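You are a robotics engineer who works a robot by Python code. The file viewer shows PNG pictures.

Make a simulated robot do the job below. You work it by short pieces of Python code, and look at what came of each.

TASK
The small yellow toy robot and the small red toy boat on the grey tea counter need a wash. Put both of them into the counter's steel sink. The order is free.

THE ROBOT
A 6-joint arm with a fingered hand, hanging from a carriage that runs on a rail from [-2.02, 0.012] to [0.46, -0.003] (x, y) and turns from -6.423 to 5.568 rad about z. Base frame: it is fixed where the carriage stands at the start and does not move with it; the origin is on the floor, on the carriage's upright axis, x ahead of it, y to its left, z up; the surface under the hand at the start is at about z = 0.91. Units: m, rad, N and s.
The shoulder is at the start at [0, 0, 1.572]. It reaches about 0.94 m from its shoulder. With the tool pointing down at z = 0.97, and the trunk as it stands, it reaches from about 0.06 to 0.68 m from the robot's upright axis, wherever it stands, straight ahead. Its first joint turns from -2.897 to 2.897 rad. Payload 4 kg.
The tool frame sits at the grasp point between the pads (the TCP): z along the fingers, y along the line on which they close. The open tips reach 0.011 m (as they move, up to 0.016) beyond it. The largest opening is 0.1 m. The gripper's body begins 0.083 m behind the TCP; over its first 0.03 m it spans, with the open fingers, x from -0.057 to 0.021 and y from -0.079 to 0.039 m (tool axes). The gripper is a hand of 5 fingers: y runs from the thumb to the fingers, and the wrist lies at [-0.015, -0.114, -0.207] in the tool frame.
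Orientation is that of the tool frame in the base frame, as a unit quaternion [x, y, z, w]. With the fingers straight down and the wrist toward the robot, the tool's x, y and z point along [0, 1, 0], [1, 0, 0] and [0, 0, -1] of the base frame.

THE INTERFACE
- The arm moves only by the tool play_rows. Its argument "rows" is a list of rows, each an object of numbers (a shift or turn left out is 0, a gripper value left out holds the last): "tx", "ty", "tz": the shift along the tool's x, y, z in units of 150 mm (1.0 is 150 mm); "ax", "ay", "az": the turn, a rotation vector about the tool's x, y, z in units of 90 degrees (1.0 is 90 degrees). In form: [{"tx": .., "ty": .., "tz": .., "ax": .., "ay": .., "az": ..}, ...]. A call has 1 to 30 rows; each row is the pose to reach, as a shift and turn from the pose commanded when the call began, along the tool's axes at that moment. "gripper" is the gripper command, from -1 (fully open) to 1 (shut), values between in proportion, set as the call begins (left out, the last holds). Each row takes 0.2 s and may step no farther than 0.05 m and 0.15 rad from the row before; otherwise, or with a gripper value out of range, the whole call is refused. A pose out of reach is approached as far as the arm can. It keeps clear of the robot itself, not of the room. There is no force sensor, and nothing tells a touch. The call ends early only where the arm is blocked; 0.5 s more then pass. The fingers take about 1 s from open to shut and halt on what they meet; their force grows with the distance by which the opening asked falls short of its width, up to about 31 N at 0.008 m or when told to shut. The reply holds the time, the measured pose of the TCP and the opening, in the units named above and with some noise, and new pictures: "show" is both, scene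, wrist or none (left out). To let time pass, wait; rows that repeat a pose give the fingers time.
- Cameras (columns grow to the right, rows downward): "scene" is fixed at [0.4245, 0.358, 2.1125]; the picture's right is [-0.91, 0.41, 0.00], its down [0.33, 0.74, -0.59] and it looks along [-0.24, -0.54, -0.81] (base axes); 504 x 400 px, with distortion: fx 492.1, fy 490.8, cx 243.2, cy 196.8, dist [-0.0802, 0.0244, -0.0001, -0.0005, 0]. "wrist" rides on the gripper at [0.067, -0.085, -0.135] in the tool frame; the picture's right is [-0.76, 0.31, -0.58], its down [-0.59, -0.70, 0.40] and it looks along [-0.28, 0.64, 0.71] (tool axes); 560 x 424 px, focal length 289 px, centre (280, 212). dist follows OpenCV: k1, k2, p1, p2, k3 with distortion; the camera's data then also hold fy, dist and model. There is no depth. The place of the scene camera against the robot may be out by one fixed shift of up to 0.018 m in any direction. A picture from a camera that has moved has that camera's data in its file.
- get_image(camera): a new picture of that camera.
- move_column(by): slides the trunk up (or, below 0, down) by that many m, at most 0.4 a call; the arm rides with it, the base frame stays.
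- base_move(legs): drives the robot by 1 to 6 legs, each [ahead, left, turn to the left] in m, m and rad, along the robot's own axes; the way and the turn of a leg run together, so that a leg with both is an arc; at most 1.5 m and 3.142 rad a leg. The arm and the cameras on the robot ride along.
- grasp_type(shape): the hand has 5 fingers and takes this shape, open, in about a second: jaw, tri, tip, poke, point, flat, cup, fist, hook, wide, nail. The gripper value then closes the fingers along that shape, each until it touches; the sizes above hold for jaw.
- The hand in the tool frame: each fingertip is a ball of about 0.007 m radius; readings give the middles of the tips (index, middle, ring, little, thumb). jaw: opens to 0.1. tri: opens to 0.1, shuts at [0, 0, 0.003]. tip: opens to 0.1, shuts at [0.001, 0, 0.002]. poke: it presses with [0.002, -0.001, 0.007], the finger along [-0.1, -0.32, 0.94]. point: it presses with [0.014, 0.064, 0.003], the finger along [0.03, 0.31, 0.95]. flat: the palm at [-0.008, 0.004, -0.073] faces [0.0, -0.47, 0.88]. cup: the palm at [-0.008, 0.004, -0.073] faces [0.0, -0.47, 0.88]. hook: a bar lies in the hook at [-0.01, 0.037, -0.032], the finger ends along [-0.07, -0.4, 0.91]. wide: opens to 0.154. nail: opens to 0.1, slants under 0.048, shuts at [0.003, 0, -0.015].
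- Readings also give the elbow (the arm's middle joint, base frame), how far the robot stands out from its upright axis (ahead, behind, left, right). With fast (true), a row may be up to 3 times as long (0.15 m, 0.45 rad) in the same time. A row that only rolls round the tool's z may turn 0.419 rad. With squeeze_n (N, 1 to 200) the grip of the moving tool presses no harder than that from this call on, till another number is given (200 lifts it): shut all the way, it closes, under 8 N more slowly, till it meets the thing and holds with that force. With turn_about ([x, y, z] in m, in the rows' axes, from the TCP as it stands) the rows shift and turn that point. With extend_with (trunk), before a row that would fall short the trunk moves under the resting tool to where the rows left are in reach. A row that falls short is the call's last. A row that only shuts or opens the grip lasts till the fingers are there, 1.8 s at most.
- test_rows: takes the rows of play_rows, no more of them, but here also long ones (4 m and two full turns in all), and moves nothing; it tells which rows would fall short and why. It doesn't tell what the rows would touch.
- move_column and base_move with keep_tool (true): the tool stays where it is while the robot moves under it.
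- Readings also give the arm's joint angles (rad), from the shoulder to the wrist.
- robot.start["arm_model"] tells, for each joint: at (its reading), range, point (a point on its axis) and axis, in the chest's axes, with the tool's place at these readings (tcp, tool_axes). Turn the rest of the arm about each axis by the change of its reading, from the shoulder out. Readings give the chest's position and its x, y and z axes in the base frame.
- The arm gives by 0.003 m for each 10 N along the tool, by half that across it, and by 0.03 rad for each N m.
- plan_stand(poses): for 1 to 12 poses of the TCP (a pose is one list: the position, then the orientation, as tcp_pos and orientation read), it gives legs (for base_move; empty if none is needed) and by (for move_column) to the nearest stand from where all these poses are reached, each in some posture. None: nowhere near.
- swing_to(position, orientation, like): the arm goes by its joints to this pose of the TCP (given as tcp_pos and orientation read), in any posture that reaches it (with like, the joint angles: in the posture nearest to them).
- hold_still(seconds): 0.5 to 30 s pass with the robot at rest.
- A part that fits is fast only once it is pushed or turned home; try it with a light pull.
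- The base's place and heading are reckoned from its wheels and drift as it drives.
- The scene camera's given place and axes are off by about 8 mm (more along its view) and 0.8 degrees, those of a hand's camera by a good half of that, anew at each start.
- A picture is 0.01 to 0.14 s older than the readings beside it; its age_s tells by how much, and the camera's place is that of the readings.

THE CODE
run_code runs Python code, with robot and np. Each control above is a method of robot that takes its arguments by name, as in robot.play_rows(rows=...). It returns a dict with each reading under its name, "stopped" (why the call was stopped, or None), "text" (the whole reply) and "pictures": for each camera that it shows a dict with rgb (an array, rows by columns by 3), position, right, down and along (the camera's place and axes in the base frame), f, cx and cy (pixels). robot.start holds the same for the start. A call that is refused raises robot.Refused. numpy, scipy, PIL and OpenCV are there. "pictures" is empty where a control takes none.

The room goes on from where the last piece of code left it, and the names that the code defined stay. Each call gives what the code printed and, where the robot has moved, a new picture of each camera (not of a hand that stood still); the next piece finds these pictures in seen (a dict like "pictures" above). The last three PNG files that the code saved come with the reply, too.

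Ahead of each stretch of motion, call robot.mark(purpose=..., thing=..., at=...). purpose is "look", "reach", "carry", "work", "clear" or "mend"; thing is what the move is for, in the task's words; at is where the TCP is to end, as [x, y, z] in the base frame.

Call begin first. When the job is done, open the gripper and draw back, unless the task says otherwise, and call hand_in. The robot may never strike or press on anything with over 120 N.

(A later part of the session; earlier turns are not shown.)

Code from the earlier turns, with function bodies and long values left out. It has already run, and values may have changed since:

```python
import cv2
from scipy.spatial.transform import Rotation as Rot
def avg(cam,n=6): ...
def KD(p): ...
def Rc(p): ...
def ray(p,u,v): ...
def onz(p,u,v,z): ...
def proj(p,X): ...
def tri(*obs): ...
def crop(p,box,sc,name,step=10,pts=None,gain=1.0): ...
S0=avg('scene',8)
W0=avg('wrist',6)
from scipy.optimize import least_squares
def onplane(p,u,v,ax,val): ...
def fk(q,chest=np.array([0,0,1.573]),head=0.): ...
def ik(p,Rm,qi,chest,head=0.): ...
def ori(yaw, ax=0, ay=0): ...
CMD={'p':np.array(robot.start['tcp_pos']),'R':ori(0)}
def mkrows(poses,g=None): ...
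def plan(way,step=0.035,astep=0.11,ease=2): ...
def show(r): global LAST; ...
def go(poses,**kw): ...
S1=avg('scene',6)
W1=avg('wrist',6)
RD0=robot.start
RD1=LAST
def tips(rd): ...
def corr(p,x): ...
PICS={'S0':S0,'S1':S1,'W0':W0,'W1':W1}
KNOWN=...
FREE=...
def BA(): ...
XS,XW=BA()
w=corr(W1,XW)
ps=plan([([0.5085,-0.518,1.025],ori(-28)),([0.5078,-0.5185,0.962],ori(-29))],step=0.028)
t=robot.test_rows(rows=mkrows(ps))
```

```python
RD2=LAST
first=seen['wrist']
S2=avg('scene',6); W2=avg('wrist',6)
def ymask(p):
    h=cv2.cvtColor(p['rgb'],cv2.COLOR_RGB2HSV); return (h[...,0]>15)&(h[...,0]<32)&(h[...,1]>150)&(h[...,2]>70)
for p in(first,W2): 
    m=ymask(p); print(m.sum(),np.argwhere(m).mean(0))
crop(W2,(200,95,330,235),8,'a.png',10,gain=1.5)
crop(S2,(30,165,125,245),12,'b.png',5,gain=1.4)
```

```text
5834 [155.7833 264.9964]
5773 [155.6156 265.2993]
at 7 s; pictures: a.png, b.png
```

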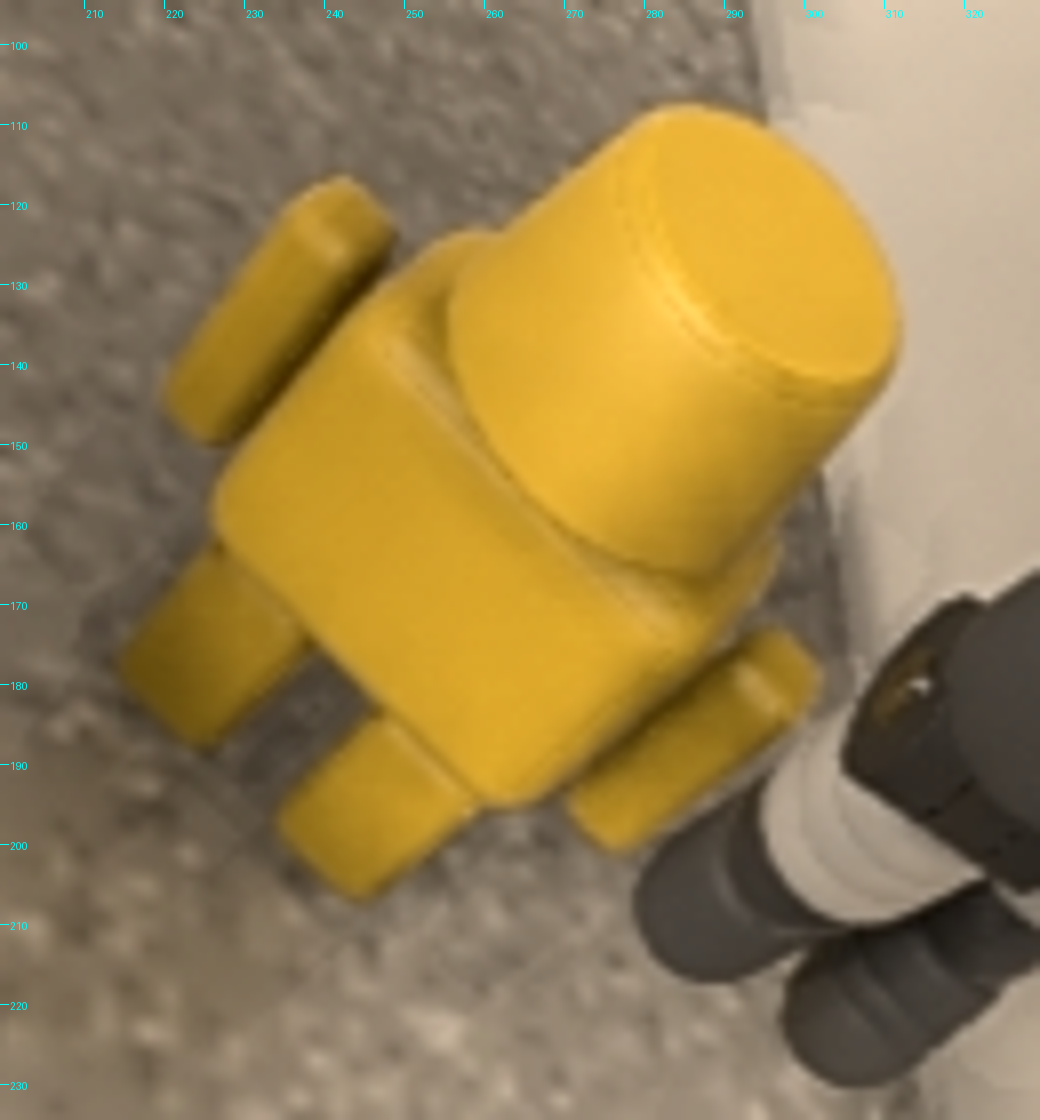

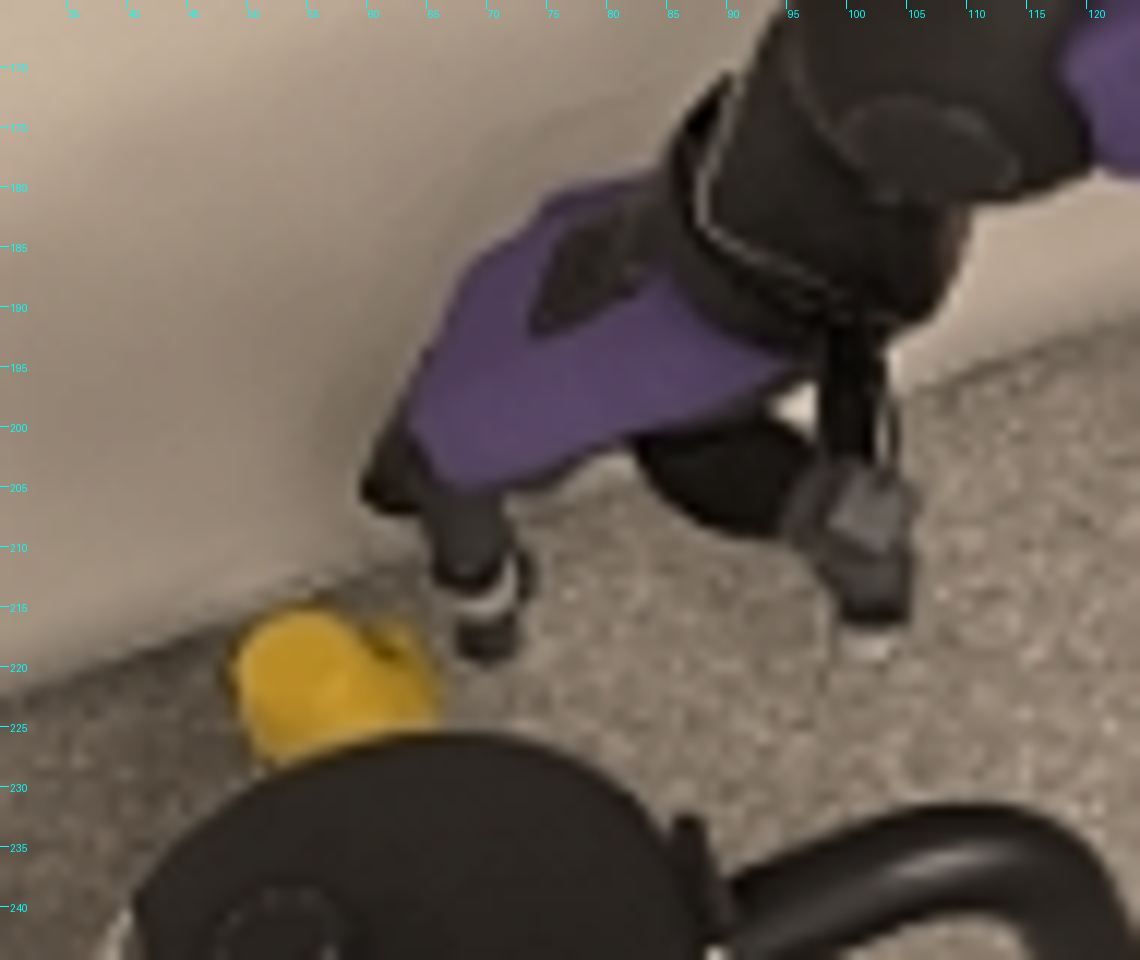

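```python
PICS['S2']=S2;PICS['W2']=W2
KNOWN+= [('S2',tips(RD2)[0],(70.2,217),.8)]
FREE['corner'][0].append(('W2',292.5,80))
FREE['head2']=([('S2',54.3,219.5),('W2',295,125)],None)
XS,XW=BA()
w=corr(W2,XW)
feet=np.array([onz(w,*uv,0.91)[:2] for uv in[(214,178),(224.5,188),(234,197.5),(244.5,207.5)]]);print('feet',feet, np.degrees(np.arctan2(*(feet[0]-feet[3])[::-1])))
for z in(0.965,0.97):
  sh=np.array([onz(w,*uv,z)[:2] for uv in[(241,121),(297,178),(247,136),(284,174),(258,123),(297,163)]]);print(z,sh,np.degrees(np.arctan2(*(sh[0]-sh[1])[::-1])),(sh[0]+sh[1])/2)
for z in(0.99,0.993,0.996):print('head',z,onz(w,295,125,z))
print('wall',[onz(w,*uv,0.91) for uv in[(293,81),(303,160),(318,250),(340,400)]])
print('kettle base',[onz(w,*uv,0.915)[:2] for uv in[(82,87),(102,140),(97,195),(60,250),(0,290)]])
s=corr(S0,XS)
print('knob',tri((s,52,243.5),(corr(W0,XW),191,231)),'handle',tri((s,108,236),(corr(W0,XW),90,365)))
print('lid',[onz(corr(W0,XW),*uv,1.125)[:2] for uv in[(97,258),(160,190),(236,255),(165,322)]])
for dz in(-0.13,-0.16,-0.2):
  for p in([0.595,-0.527,0.962],[0.595,-0.527,1.03]):
    for lean in (0,10):
      q,e=ik(np.array(p),ori(-20,lean),RD2['joint angles'],[0,0,1.573+dz]); print(dz,p,lean,round(e,4),q.round(2),fk(q,[0,0,1.573+dz])[2][4])
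```

```text
cost 8.274498294561974 scene [ 0.003  -0.0018  0.0173 -0.0051  0.0008  0.0021] wrist [-0.0005  0.0029 -0.0004 -0.0068 -0.0076  0.0072]
head [ 0.5084 -0.5211  0.9926] [ 0.5138 -0.5211  1.0008]
nearleg [ 0.5108 -0.5024  0.9081] [ 0.5167 -0.5037  0.9156]
farleg [ 0.4963 -0.515   0.9282] [ 0.5032 -0.5211  0.9217]
shoulder [ 0.5082 -0.4994  0.9721] [ 0.5134 -0.4994  0.9806]
fararm [ 0.4905 -0.5391  0.9695] [ 0.4959 -0.5372  0.9811]
neararm [ 0.5204 -0.4952  0.9578] [ 0.5285 -0.5017  0.9454]
cloth [ 0.7331 -0.1897  0.9097] [ 0.7416 -0.1907  0.909 ]
corner [ 0.7636 -0.6026  0.911 ] [ 0.7738 -0.606   0.9116]
switch [ 0.5124 -0.2344  0.9493] [ 0.5187 -0.2367  0.9514]
head2 [ 0.5863 -0.5161  0.9943] [ 0.5955 -0.5227  0.9933]
feet [[ 0.5909 -0.4985]
 [ 0.5838 -0.5075]
 [ 0.5768 -0.5157]
 [ 0.5694 -0.525 ]] 51.08823280514263
0.965 [[ 0.6041 -0.4946]
 [ 0.5701 -0.5378]
 [ 0.5927 -0.4986]
 [ 0.5702 -0.5263]
 [ 0.6083 -0.5085]
 [ 0.5837 -0.54  ]] 51.7395202284176 [ 0.5871 -0.5162]
0.97 [[ 0.5987 -0.4917]
 [ 0.566  -0.5332]
 [ 0.5877 -0.4955]
 [ 0.5661 -0.5222]
 [ 0.6028 -0.505 ]
 [ 0.5791 -0.5353]] 51.739520228417526 [ 0.5823 -0.5125]
head 0.99 [ 0.5915 -0.5202  0.99  ]
head 0.993 [ 0.5879 -0.5173  0.993 ]
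head 0.996 [ 0.5842 -0.5145  0.996 ]
wall [array([ 0.7639, -0.6053,  0.91  ]), array([ 0.6411, -0.6001,  0.91  ]), array([ 0.54  , -0.6003,  0.91  ]), array([ 0.4222, -0.5975,  0.91  ])]
kettle base [array([ 0.6341, -0.4023]), array([ 0.5956, -0.4192]), array([ 0.5554, -0.4221]), array([ 0.5199, -0.4106]), array([ 0.499 , -0.3921])]
knob (array([ 0.5801, -0.3327,  1.1474]), [np.float64(0.0014), np.float64(0.0014)]) handle (array([ 0.4655, -0.3293,  1.1056]), [np.float64(0.0044), np.float64(0.0044)])
lid [array([ 0.529 , -0.2878]), array([ 0.6081, -0.2901]), array([ 0.596 , -0.3833]), array([ 0.5128, -0.3562])]
-0.13 [0.595, -0.527, 0.962] 0 0.0377 [ 0.82  1.08  0.    0.21 -0.27 -0.56 -0.22] [ 0.3911 -0.4188  1.1924]
-0.13 [0.595, -0.527, 0.962] 10 0.0542 [ 0.79  1.1   0.    0.21 -0.19 -0.7  -0.25] [ 0.408  -0.4115  1.2077]
-0.13 [0.595, -0.527, 1.03] 0 0.0205 [ 0.83  1.18  0.    0.2  -0.33 -0.69 -0.16] [ 0.4    -0.4403  1.2503]
-0.13 [0.595, -0.527, 1.03] 10 0.0384 [ 0.8   1.2   0.    0.2  -0.24 -0.82 -0.21] [ 0.4185 -0.4291  1.2647]
-0.16 [0.595, -0.527, 0.962] 0 0.0293 [ 0.83  1.12  0.    0.2  -0.3  -0.62 -0.2 ] [ 0.3954 -0.4287  1.1874]
-0.16 [0.595, -0.527, 0.962] 10 0.0465 [ 0.79  1.14  0.    0.21 -0.21 -0.75 -0.23] [ 0.4131 -0.4197  1.2025]
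-0.16 [0.595, -0.527, 1.03] 0 0.0148 [ 0.84  1.23  0.    0.19 -0.37 -0.74 -0.14] [ 0.4028 -0.4484  1.2469]
-0.16 [0.595, -0.527, 1.03] 10 0.0333 [ 0.8   1.25  0.    0.2  -0.26 -0.88 -0.18] [ 0.422  -0.4356  1.2607]
-0.2 [0.595, -0.527, 0.962] 0 0.0201 [ 0.83  1.18  0.    0.19 -0.34 -0.69 -0.16] [ 0.4002 -0.4409  1.182 ]
-0.2 [0.595, -0.527, 0.962] 10 0.0381 [ 0.8   1.2   0.    0.2  -0.24 -0.83 -0.2 ] [ 0.4188 -0.4296  1.1964]
-0.2 [0.595, -0.527, 1.03] 0 0.009 [ 0.85  1.29  0.    0.18 -0.41 -0.81 -0.1 ] [ 0.4055 -0.4577  1.243 ]
-0.2 [0.595, -0.527, 1.03] 10 0.028 [ 0.81  1.31  0.    0.19 -0.3  -0.94 -0.15] [ 0.4254 -0.443   1.2559]
at 7 s; pictures: none, as the robot has not moved
```

```python
CAM=np.array([0.067,-0.085,-0.135])
for bx in(0.09,0.11):
 for yaw in(-10,-15,-20):
  for z in(0.985,1.025):
    p=np.array([0.586,-0.516,z]);Rm=ori(yaw)
    q,e=ik(p,Rm,RD2['joint angles'],[bx,0,1.443]); c=p+Rm@CAM
    print(bx,yaw,z,round(e,4),q.round(2),'w1',fk(q,[bx,0,1.443])[2][4].round(3),'cam',c.round(3),'to kettle axis',np.hypot(c[0]-0.566,c[1]+0.331).round(3))
# kettle outline from the scene camera
s=corr(S0,XS)
crop(S0,(20,215,140,325),9,'a.png',10,gain=1.3,pts=np.vstack([proj(s,[[0.568+r*np.cos(a),-0.331+r*np.sin(a),z] for a in np.linspace(0,6.28,40)]) for r,z in[(0.093,0.915),(0.06,1.125)]]))
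w0=corr(W0,XW)
crop(W0,(0,170,270,424),4,'b.png',20,gain=1.3,pts=np.vstack([proj(w0,[[0.568+r*np.cos(a),-0.331+r*np.sin(a),z] for a in np.linspace(0,6.28,40)]) for r,z in[(0.093,0.915),(0.06,1.125)]]))
```

```text
0.09 -10 0.985 0.0 [ 1.01  1.03  0.    0.37 -0.69 -0.8  -0.18] w1 [ 0.397 -0.487  1.202] cam [ 0.514 -0.435  1.12 ] to kettle axis 0.117
0.09 -10 1.025 0.0 [ 1.02  1.    0.    0.55 -0.83 -0.91 -0.02] w1 [ 0.394 -0.496  1.233] cam [ 0.514 -0.435  1.16 ] to kettle axis 0.117
0.09 -15 0.985 0.0 [ 1.    0.94  0.    0.56 -0.67 -0.87 -0.08] w1 [ 0.398 -0.476  1.197] cam [ 0.521 -0.429  1.12 ] to kettle axis 0.108
0.09 -15 1.025 0.0 [ 1.01  0.94  0.    0.68 -0.8  -0.96  0.06] w1 [ 0.395 -0.485  1.229] cam [ 0.521 -0.429  1.16 ] to kettle axis 0.108
0.09 -20 0.985 0.0 [ 0.98  0.87  0.    0.68 -0.62 -0.91 -0.01] w1 [ 0.4   -0.464  1.193] cam [ 0.529 -0.424  1.12 ] to kettle axis 0.1
0.09 -20 1.025 0.0 [ 0.99  0.89  0.    0.79 -0.74 -1.01  0.12] w1 [ 0.398 -0.472  1.226] cam [ 0.529 -0.424  1.16 ] to kettle axis 0.1
0.11 -10 0.985 0.0 [ 1.04  0.95  0.    0.54 -0.79 -0.87 -0.1 ] w1 [ 0.395 -0.491  1.197] cam [ 0.514 -0.435  1.12 ] to kettle axis 0.117
0.11 -10 1.025 0.0 [ 1.06  0.95  0.    0.65 -0.92 -0.95  0.05] w1 [ 0.394 -0.5    1.23 ] cam [ 0.514 -0.435  1.16 ] to kettle axis 0.117
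0.11 -15 0.985 0.0 [ 1.03  0.88  0.    0.67 -0.75 -0.91 -0.02] w1 [ 0.397 -0.479  1.193] cam [ 0.521 -0.429  1.12 ] to kettle axis 0.108
0.11 -15 1.025 0.0 [ 1.04  0.9   0.    0.77 -0.88 -0.99  0.12] w1 [ 0.395 -0.489  1.227] cam [ 0.521 -0.429  1.16 ] to kettle axis 0.108
0.11 -20 0.985 0.0 [ 1.02  0.83  0.    0.78 -0.7  -0.95  0.04] w1 [ 0.399 -0.467  1.19 ] cam [ 0.529 -0.424  1.12 ] to kettle axis 0.1
0.11 -20 1.025 0.0 [ 1.03  0.85  0.    0.87 -0.82 -1.03  0.18] w1 [ 0.397 -0.476  1.224] cam [ 0.529 -0.424  1.16 ] to kettle axis 0.1
at 7 s; pictures: a.png, b.png
```

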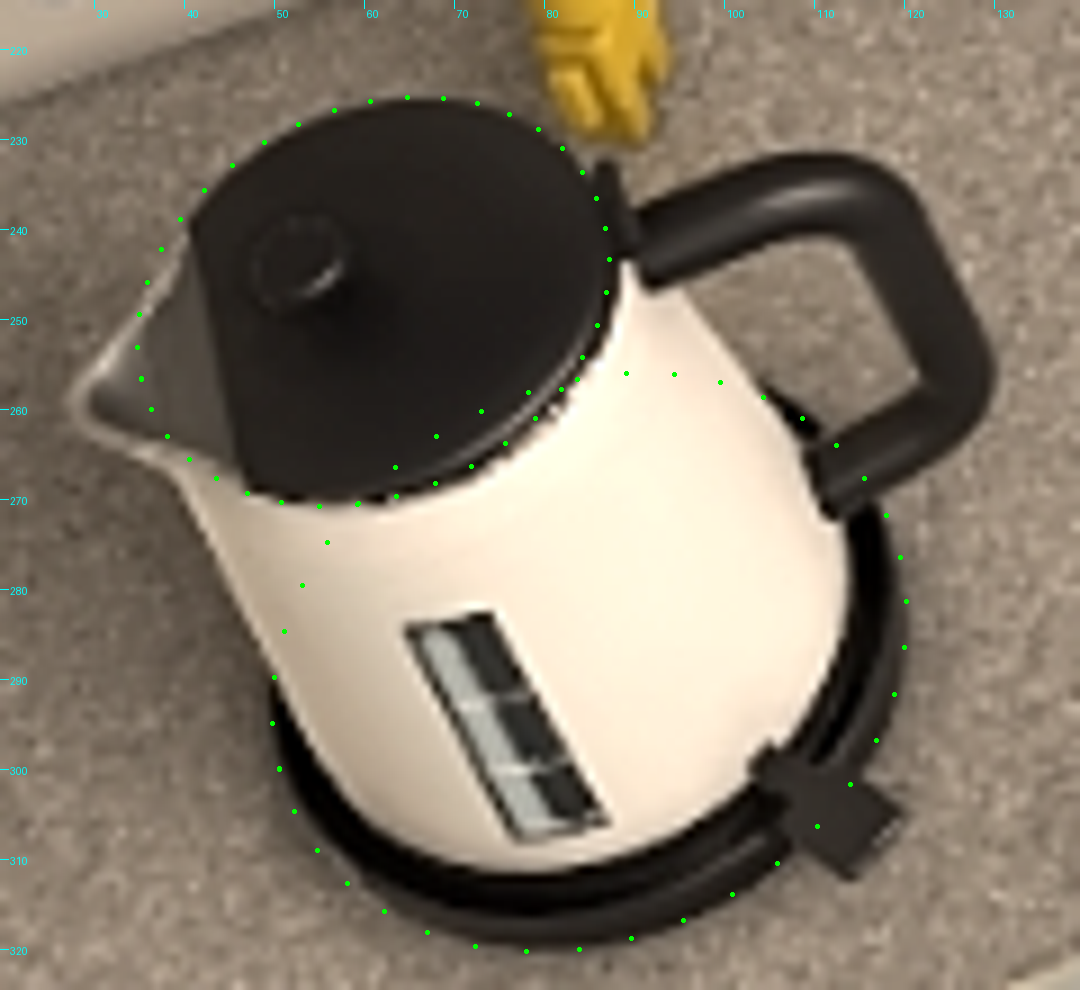

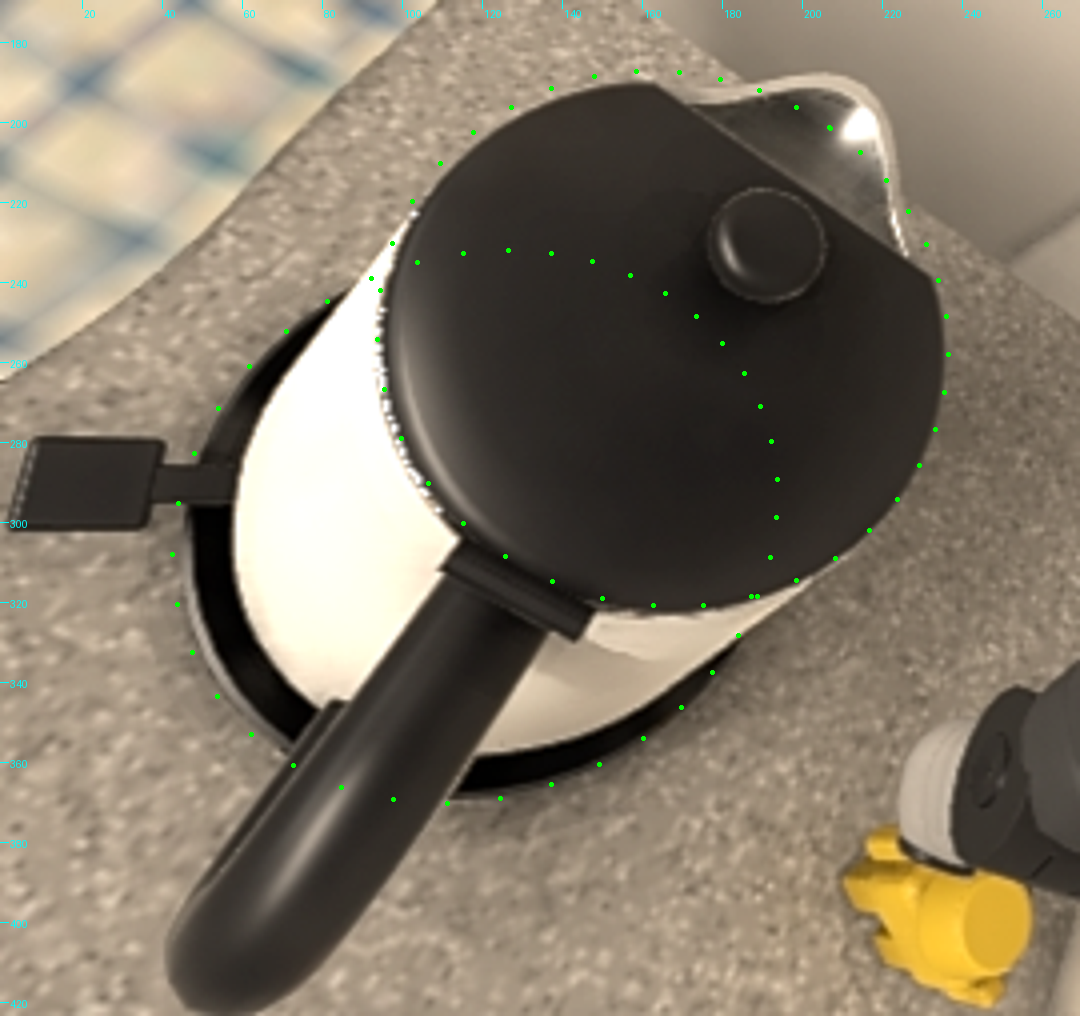

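```python
robot.mark(purpose='mend',thing='small yellow toy robot',at=[0.586,-0.516,1.03])
ps=plan([([0.494,-0.517,0.995],ori(-24)),([0.486,-0.516,1.032],ori(-14))],step=0.03,ease=1)
r=go(ps)
def sync(r):
    CMD['p']=np.array(r['tcp_pos']); CMD['R']=Rot.from_quat(r['orientation']).as_matrix()
if not r['stopped']:
    off=CMD['p']-np.array(r['tcp_pos']); b0=np.array(r['chest position'])
    r=robot.base_move(legs=[[0.10,0,0]]); show(r); print(r['text'][:300])
```

```text
stopped None
t 7.9
tcp_pos [0.486, -0.5153, 1.0329]
orientation [0.787, 0.616, 0.0, 0.001]
grip_width 0.0715
shape tri
fingertips [[0.0082, 0.043, 0.0039], [-0.0077, 0.043, 0.0032], [-0.0244, -0.0174, -0.0407], [-0.0334, -0.0157, -0.0485], [-0.0003, -0.0439, 0.0031]]
joint angles [1.031, 0.932, 0.0, 0.721, -0.874, -0.977, 0.105]
elbow [0.164, -0.2755, 1.2494]
chest position [0.0006, -0.0002, 1.4434]
robot x, y, heading [-0.0042, 0.0022, -0.002]
err [0.     0.0007 0.0009] [-0.0904 -0.0706  0.1019]
stopped None
t 9.2
tcp_pos [0.5861, -0.5147, 1.0327]
orientation [0.787, 0.616, 0.001, 0.0]
grip_width 0.0715
shape tri
fingertips [[0.0082, 0.043, 0.0039], [-0.0077, 0.043, 0.0032], [-0.0244, -0.0174, -0.0407], [-0.0334, -0.0157, -0.0485], [-0.0003, -0.0439, 0.0031]]
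joint angles [1.031, 0.932, 0.0, 0.721, -0.874, -0.977, 0.106]
elbow [0.2662, -0.2757, 1.2502]
chest position [0.1007, -0.0003, 1.445]
robot x, y, heading [0.104, -0.0023, -0.002]
t: 9.2
tcp_pos: [0.5861, -0.5147, 1.0327]
orientation: [0.787, 0.616, 0.001, 0.0]
grip_width: 0.0715
shape: tri
fingertips: [[0.0082, 0.043, 0.0039], [-0.0077, 0.043, 0.0032], [-0.0244, -0.0174, -0.0407], [-0.0334, -0.0157, -0.0485], [-0.0003, -0.0439, 0.0031]]
joint angles: [1.031, 0.932, 0.0, 0.72
at 9 s; pictures: scene, wrist
```

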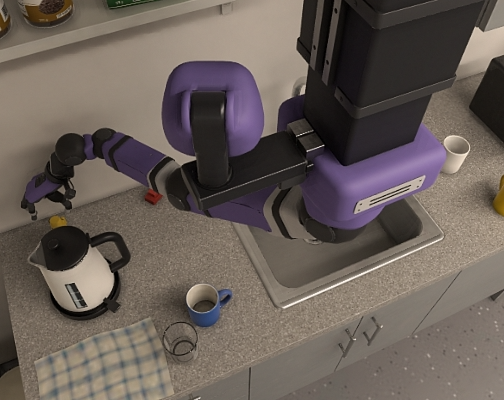

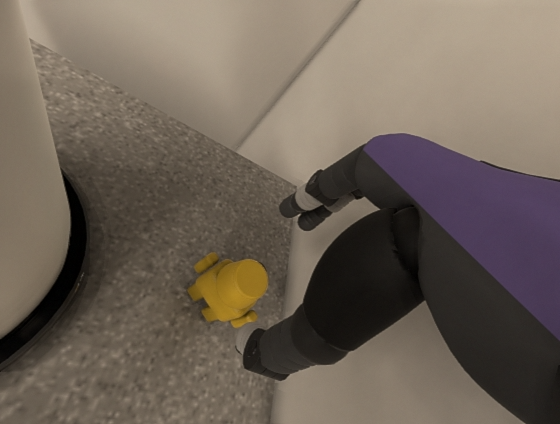

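```python
RD3=LAST; CMD['p']=CMD['p']+[0.1001,0,0]
S3=avg('scene',6); W3=avg('wrist',6)
w=corr(W3,XW)
crop(W3,(180,240,280,340),10,'a.png',5,gain=1.5,pts=proj(w,[[0.5863+0.0135*np.cos(a),-0.5161+0.0135*np.sin(a),z] for a in np.linspace(0,6.28,24) for z in(0.9943,0.969)]))
print(tri((w,252,277.5),(corr(W2,XW),295,125),(corr(S3,XS),54.3,219.5)))
print(onz(w,252,277.5,0.994))
```

```text
(array([ 0.5872, -0.5168,  0.994 ]), [np.float64(0.0012), np.float64(0.0004), np.float64(0.0009)])
[ 0.5885 -0.5173  0.994 ]
at 9 s; pictures: a.png
```

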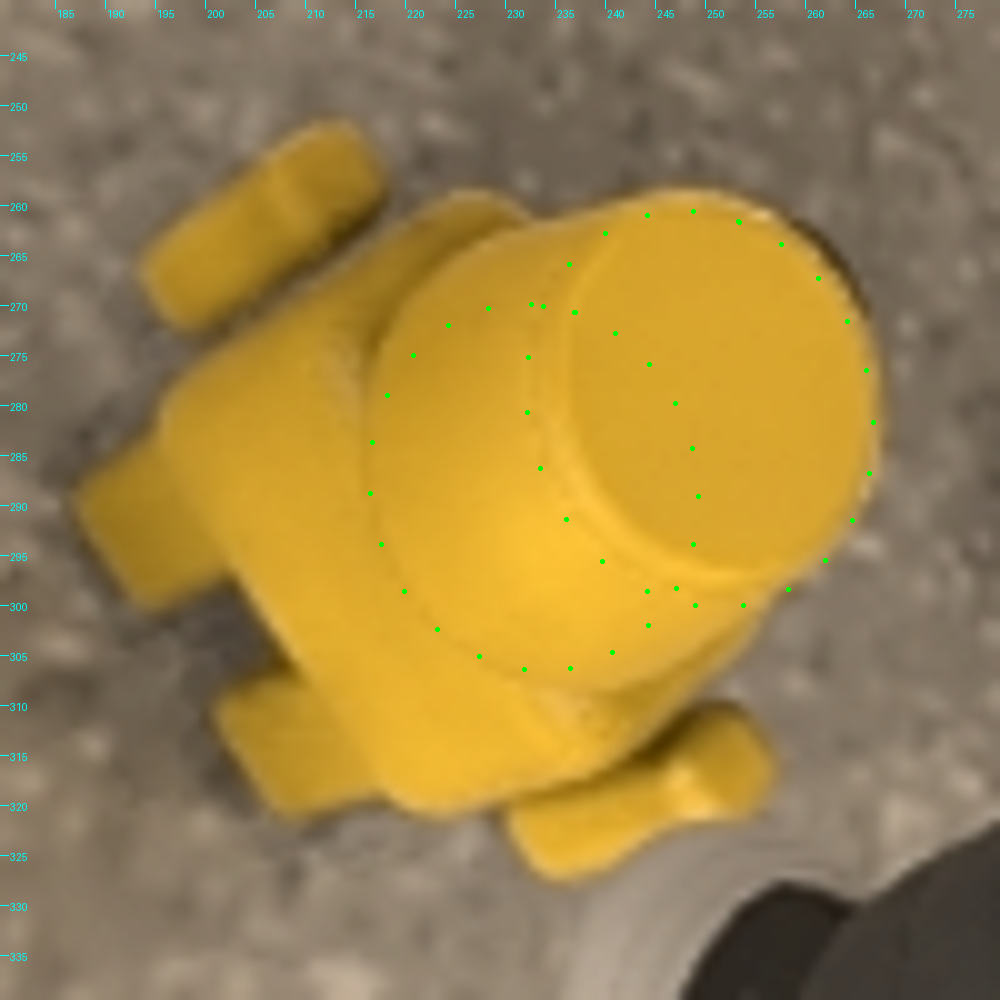

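```python
robot.mark(purpose='reach',thing='small yellow toy robot',at=[0.5875,-0.517,0.961])
ps=plan([([0.5875,-0.517,0.961],ori(-17))],step=0.028,ease=1)
t=robot.test_rows(rows=mkrows(ps)); print(len(ps),t['text'])
r=go(ps)
```

```text
4 every row is in reach
fingertips at the last pose, as now bent (base frame): [[0.631, -0.522, 0.958], [0.626, -0.537, 0.959], [0.564, -0.535, 1.003], [0.563, -0.544, 1.011], [0.546, -0.504, 0.959]]
stopped None
t 10.5
tcp_pos [0.5878, -0.5165, 0.9618]
orientation [0.803, 0.596, 0.0, -0.001]
grip_width 0.0715
shape tri
fingertips [[0.0082, 0.043, 0.0039], [-0.0077, 0.043, 0.0032], [-0.0244, -0.0174, -0.0407], [-0.0334, -0.0157, -0.0485], [-0.0003, -0.0439, 0.0031]]
joint angles [1.0, 0.902, 0.0, 0.548, -0.618, -0.831, -0.117]
elbow [0.2692, -0.2661, 1.2431]
chest position [0.1011, -0.0003, 1.445]
robot x, y, heading [0.1044, -0.0023, -0.002]
err [0.0003 0.0005 0.0008] [0.0921 0.0682 0.1668]
at 10 s; pictures: scene, wrist
```

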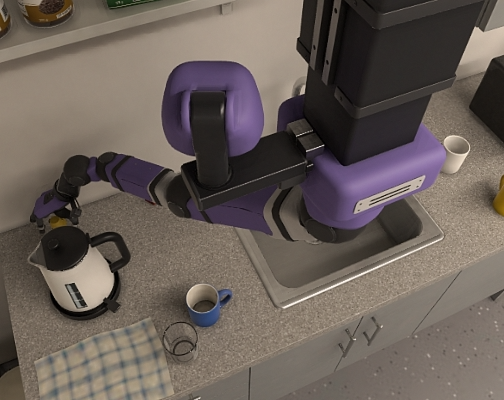

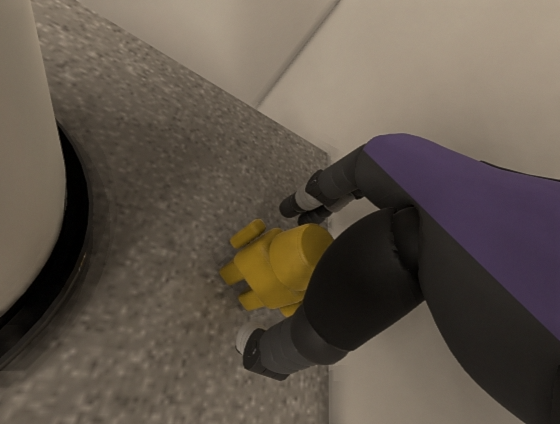

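```python
r=go([(CMD['p'],CMD['R'])],gripper=1,squeeze_n=12)
```

```text
stopped None
t 13.0
tcp_pos [0.588, -0.5165, 0.9622]
orientation [0.803, 0.596, 0.0, -0.001]
grip_width 0.0211
shape tri
fingertips [[0.0082, 0.0152, 0.0039], [-0.0074, 0.0116, 0.0034], [-0.0244, -0.0174, -0.0407], [-0.0334, -0.0157, -0.0485], [-0.0002, -0.0241, 0.0027]]
joint angles [0.998, 0.901, 0.0, 0.552, -0.618, -0.833, -0.117]
elbow [0.2692, -0.2661, 1.2431]
chest position [0.1011, -0.0003, 1.445]
robot x, y, heading [0.1044, -0.0023, -0.002]
err [0.0005 0.0005 0.0012] [0.0921 0.0682 0.1668]
at 13 s; pictures: scene, wrist
```

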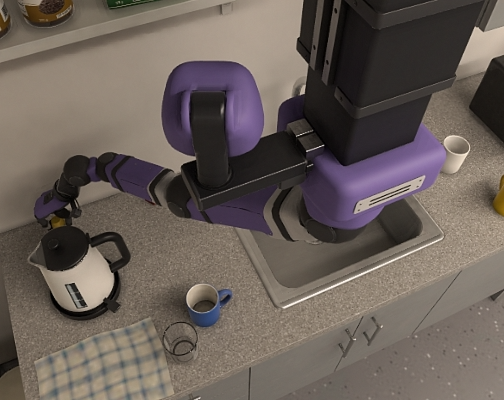

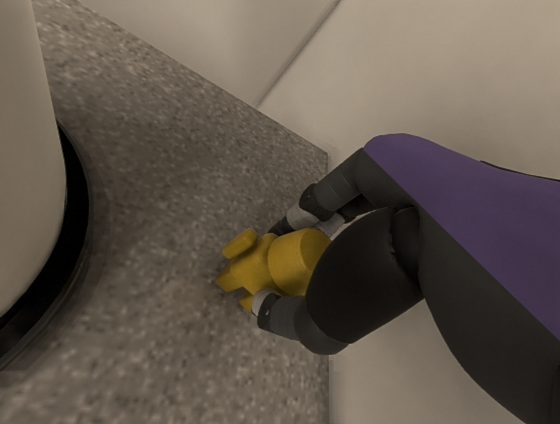

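```python
s=corr(S0,XS)
print('rim',[onz(s,*uv,0.913) for uv in[(250,179.5),(240,215),(270,272),(330,275),(400,243),(400,190),(420,218)]])
print('drain',onplane(s,314,232,0,-0.141))
print('floor back edge',[onplane(s,290,201,1,y) for y in(-0.47,-0.46,-0.45)])
print('faucet',[onplane(s,*uv,0,-0.141) for uv in[(293,115),(295,104),(322,96),(328,109),(312,112)]])
crop(S2,(195,85,455,315),5,'a.png',10,gain=1.3)
crop(S1,(195,85,455,315),5,'b.png',10,gain=1.3)
def check(ps,chest,q):
    for p,Rm in ps:
        q,e=ik(np.array(p),Rm,q,chest); pts=fk(q,chest)[2]
        print(np.array(p).round(3),round(e,4),q.round(2),'elbow',pts[3].round(2),'w1',pts[4].round(2),'cam',(p+Rm@CAM).round(2))
    return q
sv=dict(CMD); CMD['p']=CMD['p']+[0,0,0.125]
way=[([0.42,-0.49,1.07],ori(-48)),([0.22,-0.43,1.05],ori(-74)),([-0.01,-0.36,1.02],ori(-100))]
ps=plan(way,step=0.042,astep=0.125); print(len(ps))
q=check(ps,[0.101,0,1.57],LAST['joint angles'])
check([(np.array([-0.015,-0.37,z]),ori(-98)) for z in(0.95,0.87,0.79)],[0.101,0,1.57],q)
CMD.update(sv)
```

```text
rim [array([ 0.0199, -0.4776,  0.913 ]), array([ 0.1009, -0.3717,  0.913 ]), array([ 0.103 , -0.1709,  0.913 ]), array([-0.0391, -0.0959,  0.913 ]), array([-0.2685, -0.0995,  0.913 ]), array([-0.3764, -0.2539,  0.913 ]), array([-0.3711, -0.1449,  0.913 ])]
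drain [-0.141  -0.3226  0.7285]
floor back edge [array([-0.1301, -0.47  ,  0.7208]), array([-0.1234, -0.46  ,  0.7377]), array([-0.1167, -0.45  ,  0.7545])]
faucet [array([-0.141 , -0.5298,  1.0746]), array([-0.141 , -0.5257,  1.122 ]), array([-0.141 , -0.4056,  1.2538]), array([-0.141 , -0.3719,  1.2388]), array([-0.141 , -0.4376,  1.1694])]
18
[ 0.577 -0.516  1.085] 0.0 [ 1.01  0.84  0.    0.67 -0.63 -0.88 -0.06] elbow [ 0.26 -0.25  1.35] w1 [ 0.39 -0.46  1.3 ] cam [ 0.52 -0.42  1.22]
[ 0.553 -0.513  1.083] 0.0 [ 1.03  0.72  0.    0.88 -0.64 -0.95  0.03] elbow [ 0.24 -0.24  1.32] w1 [ 0.37 -0.45  1.29] cam [ 0.5  -0.42  1.22]
[ 0.519 -0.508  1.08 ] 0.0 [ 1.06  0.6   0.    1.1  -0.62 -1.03  0.12] elbow [ 0.22 -0.21  1.28] w1 [ 0.34 -0.43  1.28] cam [ 0.48 -0.41  1.21]
[ 0.482 -0.502  1.076] 0.0 [ 1.09  0.49  0.    1.27 -0.58 -1.09  0.17] elbow [ 0.2  -0.18  1.26] w1 [ 0.31 -0.41  1.27] cam [ 0.46 -0.4   1.21]
[ 0.443 -0.495  1.072] 0.0 [ 1.12  0.38  0.    1.43 -0.51 -1.14  0.19] elbow [ 0.18 -0.16  1.24] w1 [ 0.29 -0.38  1.26] cam [ 0.43 -0.39  1.21]
[ 0.404 -0.486  1.068] 0.0 [ 1.15  0.29  0.    1.55 -0.44 -1.18  0.19] elbow [ 0.16 -0.13  1.23] w1 [ 0.26 -0.36  1.26] cam [ 0.4  -0.38  1.2 ]
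[ 0.365 -0.476  1.065] 0.0 [ 1.19  0.2   0.    1.66 -0.36 -1.21  0.17] elbow [ 0.14 -0.1   1.21] w1 [ 0.24 -0.34  1.25] cam [ 0.37 -0.37  1.2 ]
[ 0.327 -0.465  1.061] 0.0 [ 1.23  0.12  0.    1.75 -0.29 -1.22  0.14] elbow [ 0.13 -0.08  1.21] w1 [ 0.21 -0.31  1.25] cam [ 0.34 -0.36  1.2 ]
[ 0.289 -0.452  1.057] 0.0 [ 1.27  0.05  0.    1.83 -0.23 -1.23  0.12] elbow [ 0.12 -0.05  1.2 ] w1 [ 0.19 -0.29  1.24] cam [ 0.32 -0.35  1.19]
[ 0.251 -0.44   1.053] 0.0 [ 1.33 -0.02  0.    1.9  -0.19 -1.23  0.09] elbow [ 0.11 -0.03  1.2 ] w1 [ 0.17 -0.27  1.24] cam [ 0.29 -0.34  1.19]
[ 0.213 -0.428  1.049] 0.0 [ 1.4  -0.09  0.    1.95 -0.17 -1.22  0.08] elbow [ 0.1  -0.01  1.2 ] w1 [ 0.14 -0.25  1.23] cam [ 0.26 -0.33  1.18]
[ 0.175 -0.416  1.045] 0.0 [ 1.49 -0.14  0.    1.99 -0.18 -1.2   0.08] elbow [0.1  0.02 1.2 ] w1 [ 0.12 -0.23  1.23] cam [ 0.23 -0.32  1.18]
[ 0.137 -0.405  1.04 ] 0.0 [ 1.6  -0.19  0.    2.02 -0.22 -1.18  0.09] elbow [0.1  0.03 1.2 ] w1 [ 0.1  -0.22  1.23] cam [ 0.19 -0.31  1.18]
[ 0.099 -0.393  1.035] 0.0 [ 1.72 -0.22  0.    2.04 -0.28 -1.16  0.11] elbow [0.11 0.04 1.2 ] w1 [ 0.07 -0.2   1.22] cam [ 0.16 -0.31  1.17]
[ 0.061 -0.382  1.03 ] 0.0 [ 1.86 -0.24  0.    2.04 -0.36 -1.14  0.13] elbow [0.12 0.05 1.2 ] w1 [ 0.04 -0.19  1.22] cam [ 0.13 -0.3   1.17]
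[ 0.023 -0.37   1.025] 0.0 [ 2.   -0.25  0.    2.03 -0.45 -1.12  0.15] elbow [0.12 0.05 1.2 ] w1 [ 0.02 -0.18  1.22] cam [ 0.1  -0.29  1.16]
[-0.001 -0.363  1.021] 0.0 [ 2.09 -0.25  0.    2.02 -0.5  -1.11  0.16] elbow [0.13 0.05 1.2 ] w1 [ 0.   -0.17  1.21] cam [ 0.08 -0.29  1.16]
[-0.01 -0.36  1.02] 0.0 [ 2.12 -0.25  0.    2.02 -0.52 -1.1   0.16] elbow [0.13 0.05 1.2 ] w1 [-0.   -0.17  1.21] cam [ 0.07 -0.29  1.16]
[-0.015 -0.37   0.95 ] 0.0 [ 2.1  -0.22  0.    1.77 -0.38 -0.91 -0.01] elbow [0.12 0.04 1.2 ] w1 [-0.   -0.18  1.16] cam [ 0.06 -0.3   1.08]
[-0.015 -0.37   0.87 ] 0.0 [ 2.07 -0.17  0.    1.48 -0.27 -0.67 -0.12] elbow [0.11 0.02 1.2 ] w1 [ 0.   -0.18  1.1 ] cam [ 0.06 -0.3   1.  ]
[-0.015 -0.37   0.79 ] 0.0 [ 2.06 -0.05  0.    1.08 -0.22 -0.4  -0.19] elbow [ 0.09 -0.02  1.2 ] w1 [ 0.   -0.19  1.04] cam [ 0.06 -0.3   0.92]
at 13 s; pictures: a.png, b.png
```

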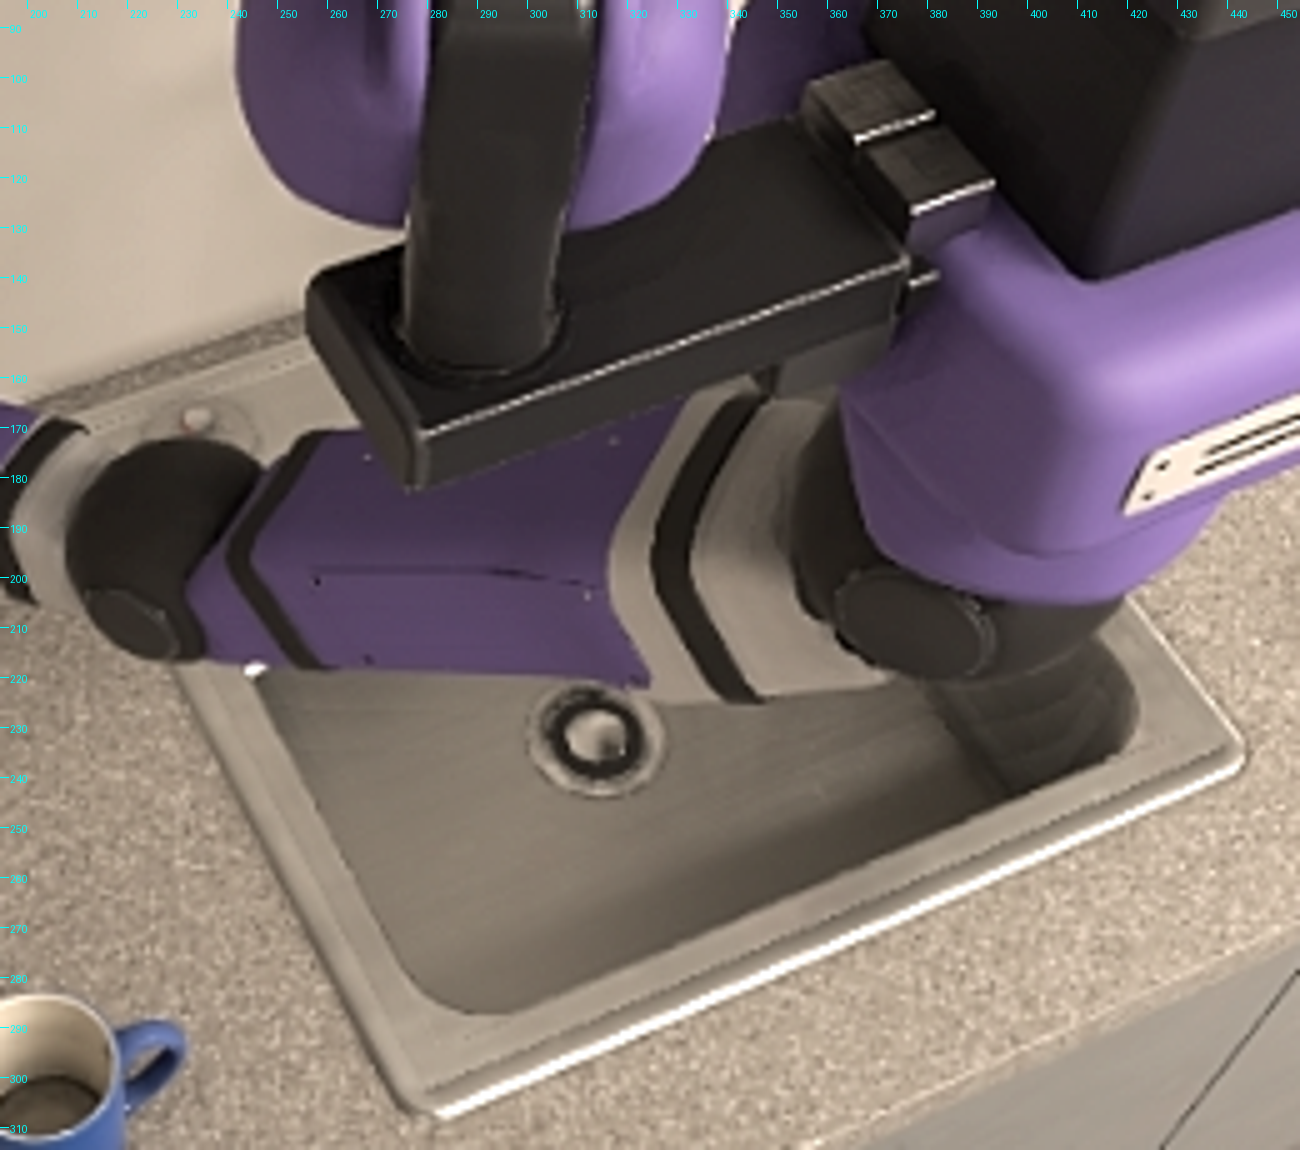

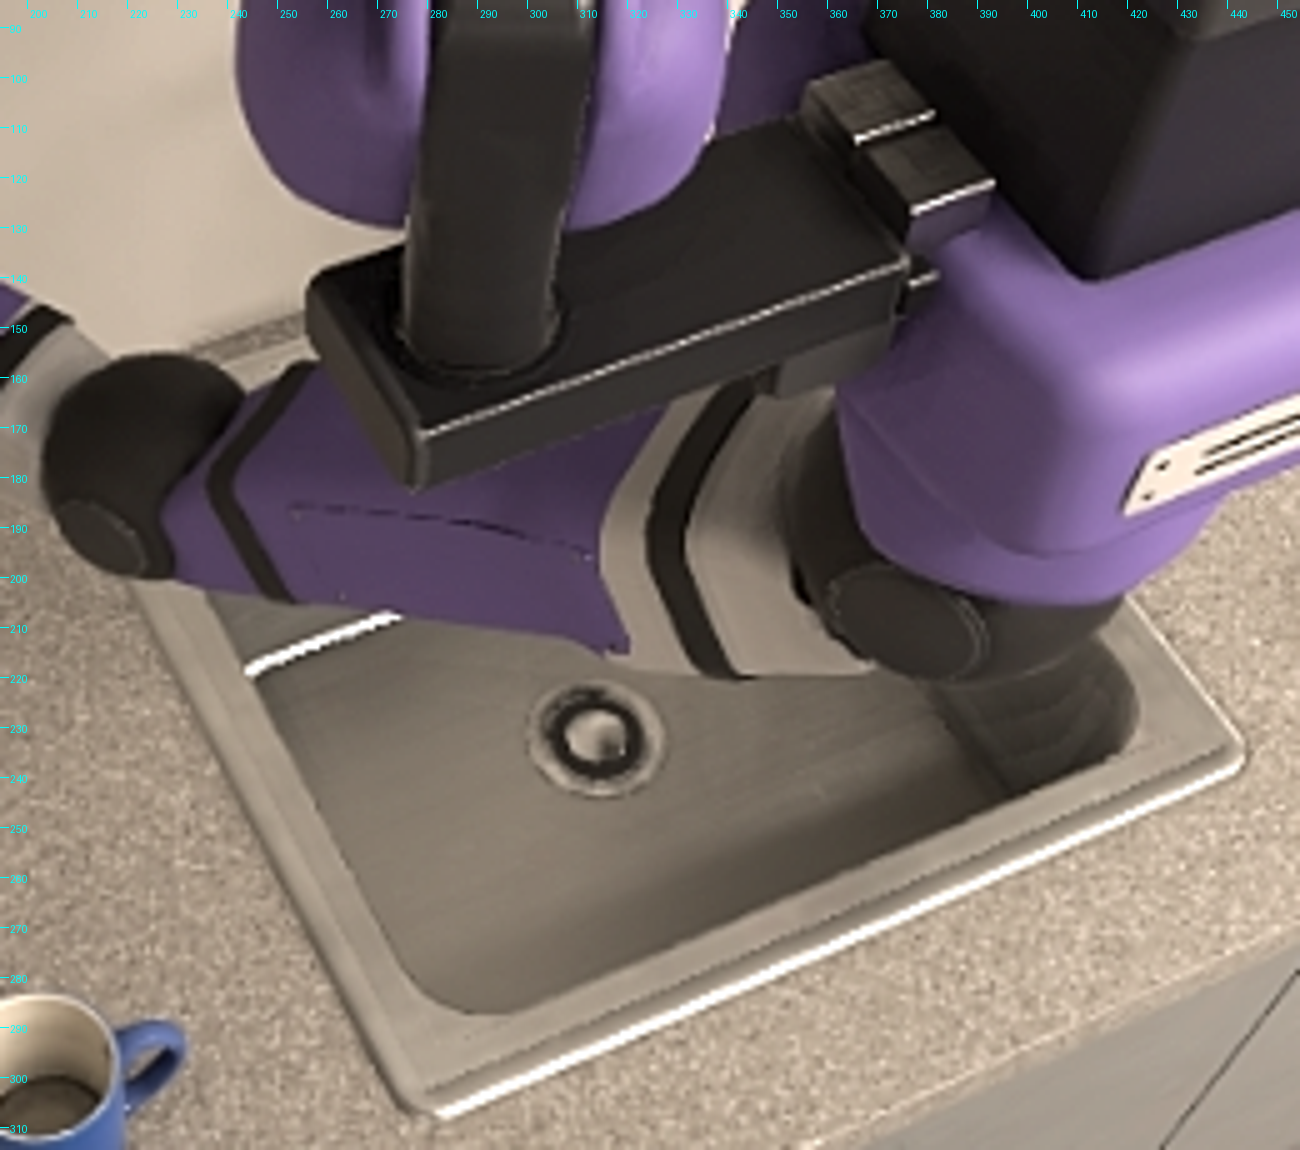

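```python
robot.mark(purpose='carry',thing='small yellow toy robot',at=[-0.015,-0.375,0.785])
r=robot.move_column(by=0.125); CMD['p']=CMD['p']+[0,0,0.125]; show(r)
if not r['stopped'] and r['grip_width']>0.016:
    ps=plan([([0.42,-0.49,1.07],ori(-48)),([0.22,-0.43,1.05],ori(-74)),([-0.005,-0.365,1.01],ori(-98))],step=0.044,astep=0.13)
    t=robot.test_rows(rows=mkrows(ps)); print(len(ps),t['text'][:200])
    if 'every row is in reach' in t['text']: r=go(ps)
```

```text
stopped None
t 15.1
tcp_pos [0.5879, -0.5165, 1.0861]
orientation [0.803, 0.596, 0.0, 0.0]
grip_width 0.018
shape tri
fingertips [[0.0091, 0.0132, 0.0039], [-0.0087, 0.0121, 0.0027], [-0.0227, -0.0179, -0.0537], [-0.0318, -0.0171, -0.0633], [-0.0004, -0.022, 0.0035]]
joint angles [1.0, 0.899, 0.0, 0.555, -0.62, -0.833, -0.115]
elbow [0.2707, -0.2644, 1.3676]
chest position [0.1001, -0.0006, 1.5679]
robot x, y, heading [0.1044, -0.0023, -0.002]
17 every row is in reach
fingertips at the last pose, as now bent (base frame): [[0.001, -0.381, 1.005], [-0.016, -0.377, 1.006], [-0.026, -0.344, 1.063], [-0.035, -0.345, 1.072], [-0.003, -0.344, 1.006]
stopped None
t 19.0
tcp_pos [-0.0042, -0.3653, 1.0107]
orientation [0.998, -0.069, 0.001, 0.0]
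grip_width 0.0172
shape tri
fingertips [[0.0091, 0.0132, 0.0039], [-0.0084, 0.012, 0.0035], [-0.0229, -0.0204, -0.0544], [-0.0318, -0.0171, -0.0633], [-0.0005, -0.0224, 0.0031]]
joint angles [2.115, -0.237, 0.0, 1.983, -0.532, -1.079, 0.15]
elbow [0.1261, 0.0417, 1.1988]
chest position [0.1001, -0.0006, 1.5679]
robot x, y, heading [0.1044, -0.0023, -0.002]
err [ 0.0008 -0.0003  0.0007] [-0.008  -0.1143  0.0899]
at 19 s; pictures: scene, wrist
```

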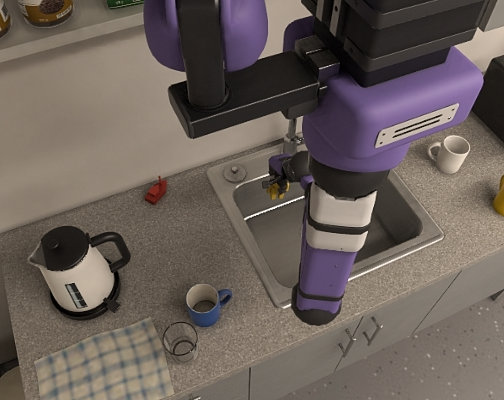

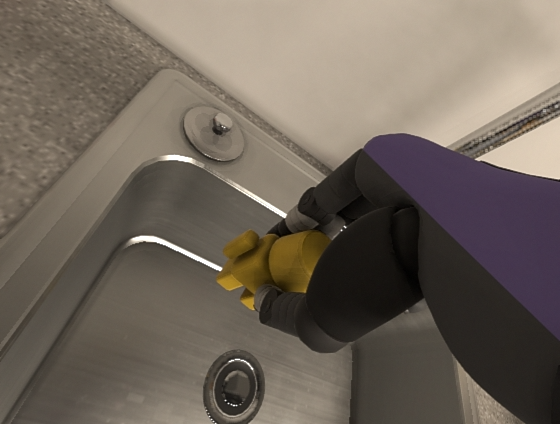

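```python
RD4=LAST
S4=avg('scene',6); W4=avg('wrist',6)
crop(W4,(0,40,400,424),3,'a.png',20,gain=1.4)
crop(W4,(190,335,280,424),10,'b.png',10,gain=1.6)
crop(S4,(200,135,320,235),10,'c.png',10,gain=1.4)
w=corr(W4,XW); s=corr(S0,XS)
print('drain',tri((w,234,388),(s,314,232)))
print('plug knob',tri((w,222.5,123),(s,234,168)))
print('rim',[onz(w,*uv,0.913) for uv in[(135,172),(60,270),(0,350),(200,163),(270,207),(166,69)]])
```

```text
drain (array([-0.1351, -0.3176,  0.7364]), [np.float64(0.0026), np.float64(0.0026)])
plug knob (array([ 0.0536, -0.5229,  0.933 ]), [np.float64(0.0015), np.float64(0.0015)])
rim [array([ 0.0972, -0.4318,  0.913 ]), array([ 0.1002, -0.3389,  0.913 ]), array([ 0.1013, -0.2898,  0.913 ]), array([ 0.0543, -0.4766,  0.913 ]), array([-0.0316, -0.474 ,  0.913 ]), array([ 0.1299, -0.5644,  0.913 ])]
at 19 s; pictures: a.png, b.png, c.png
```

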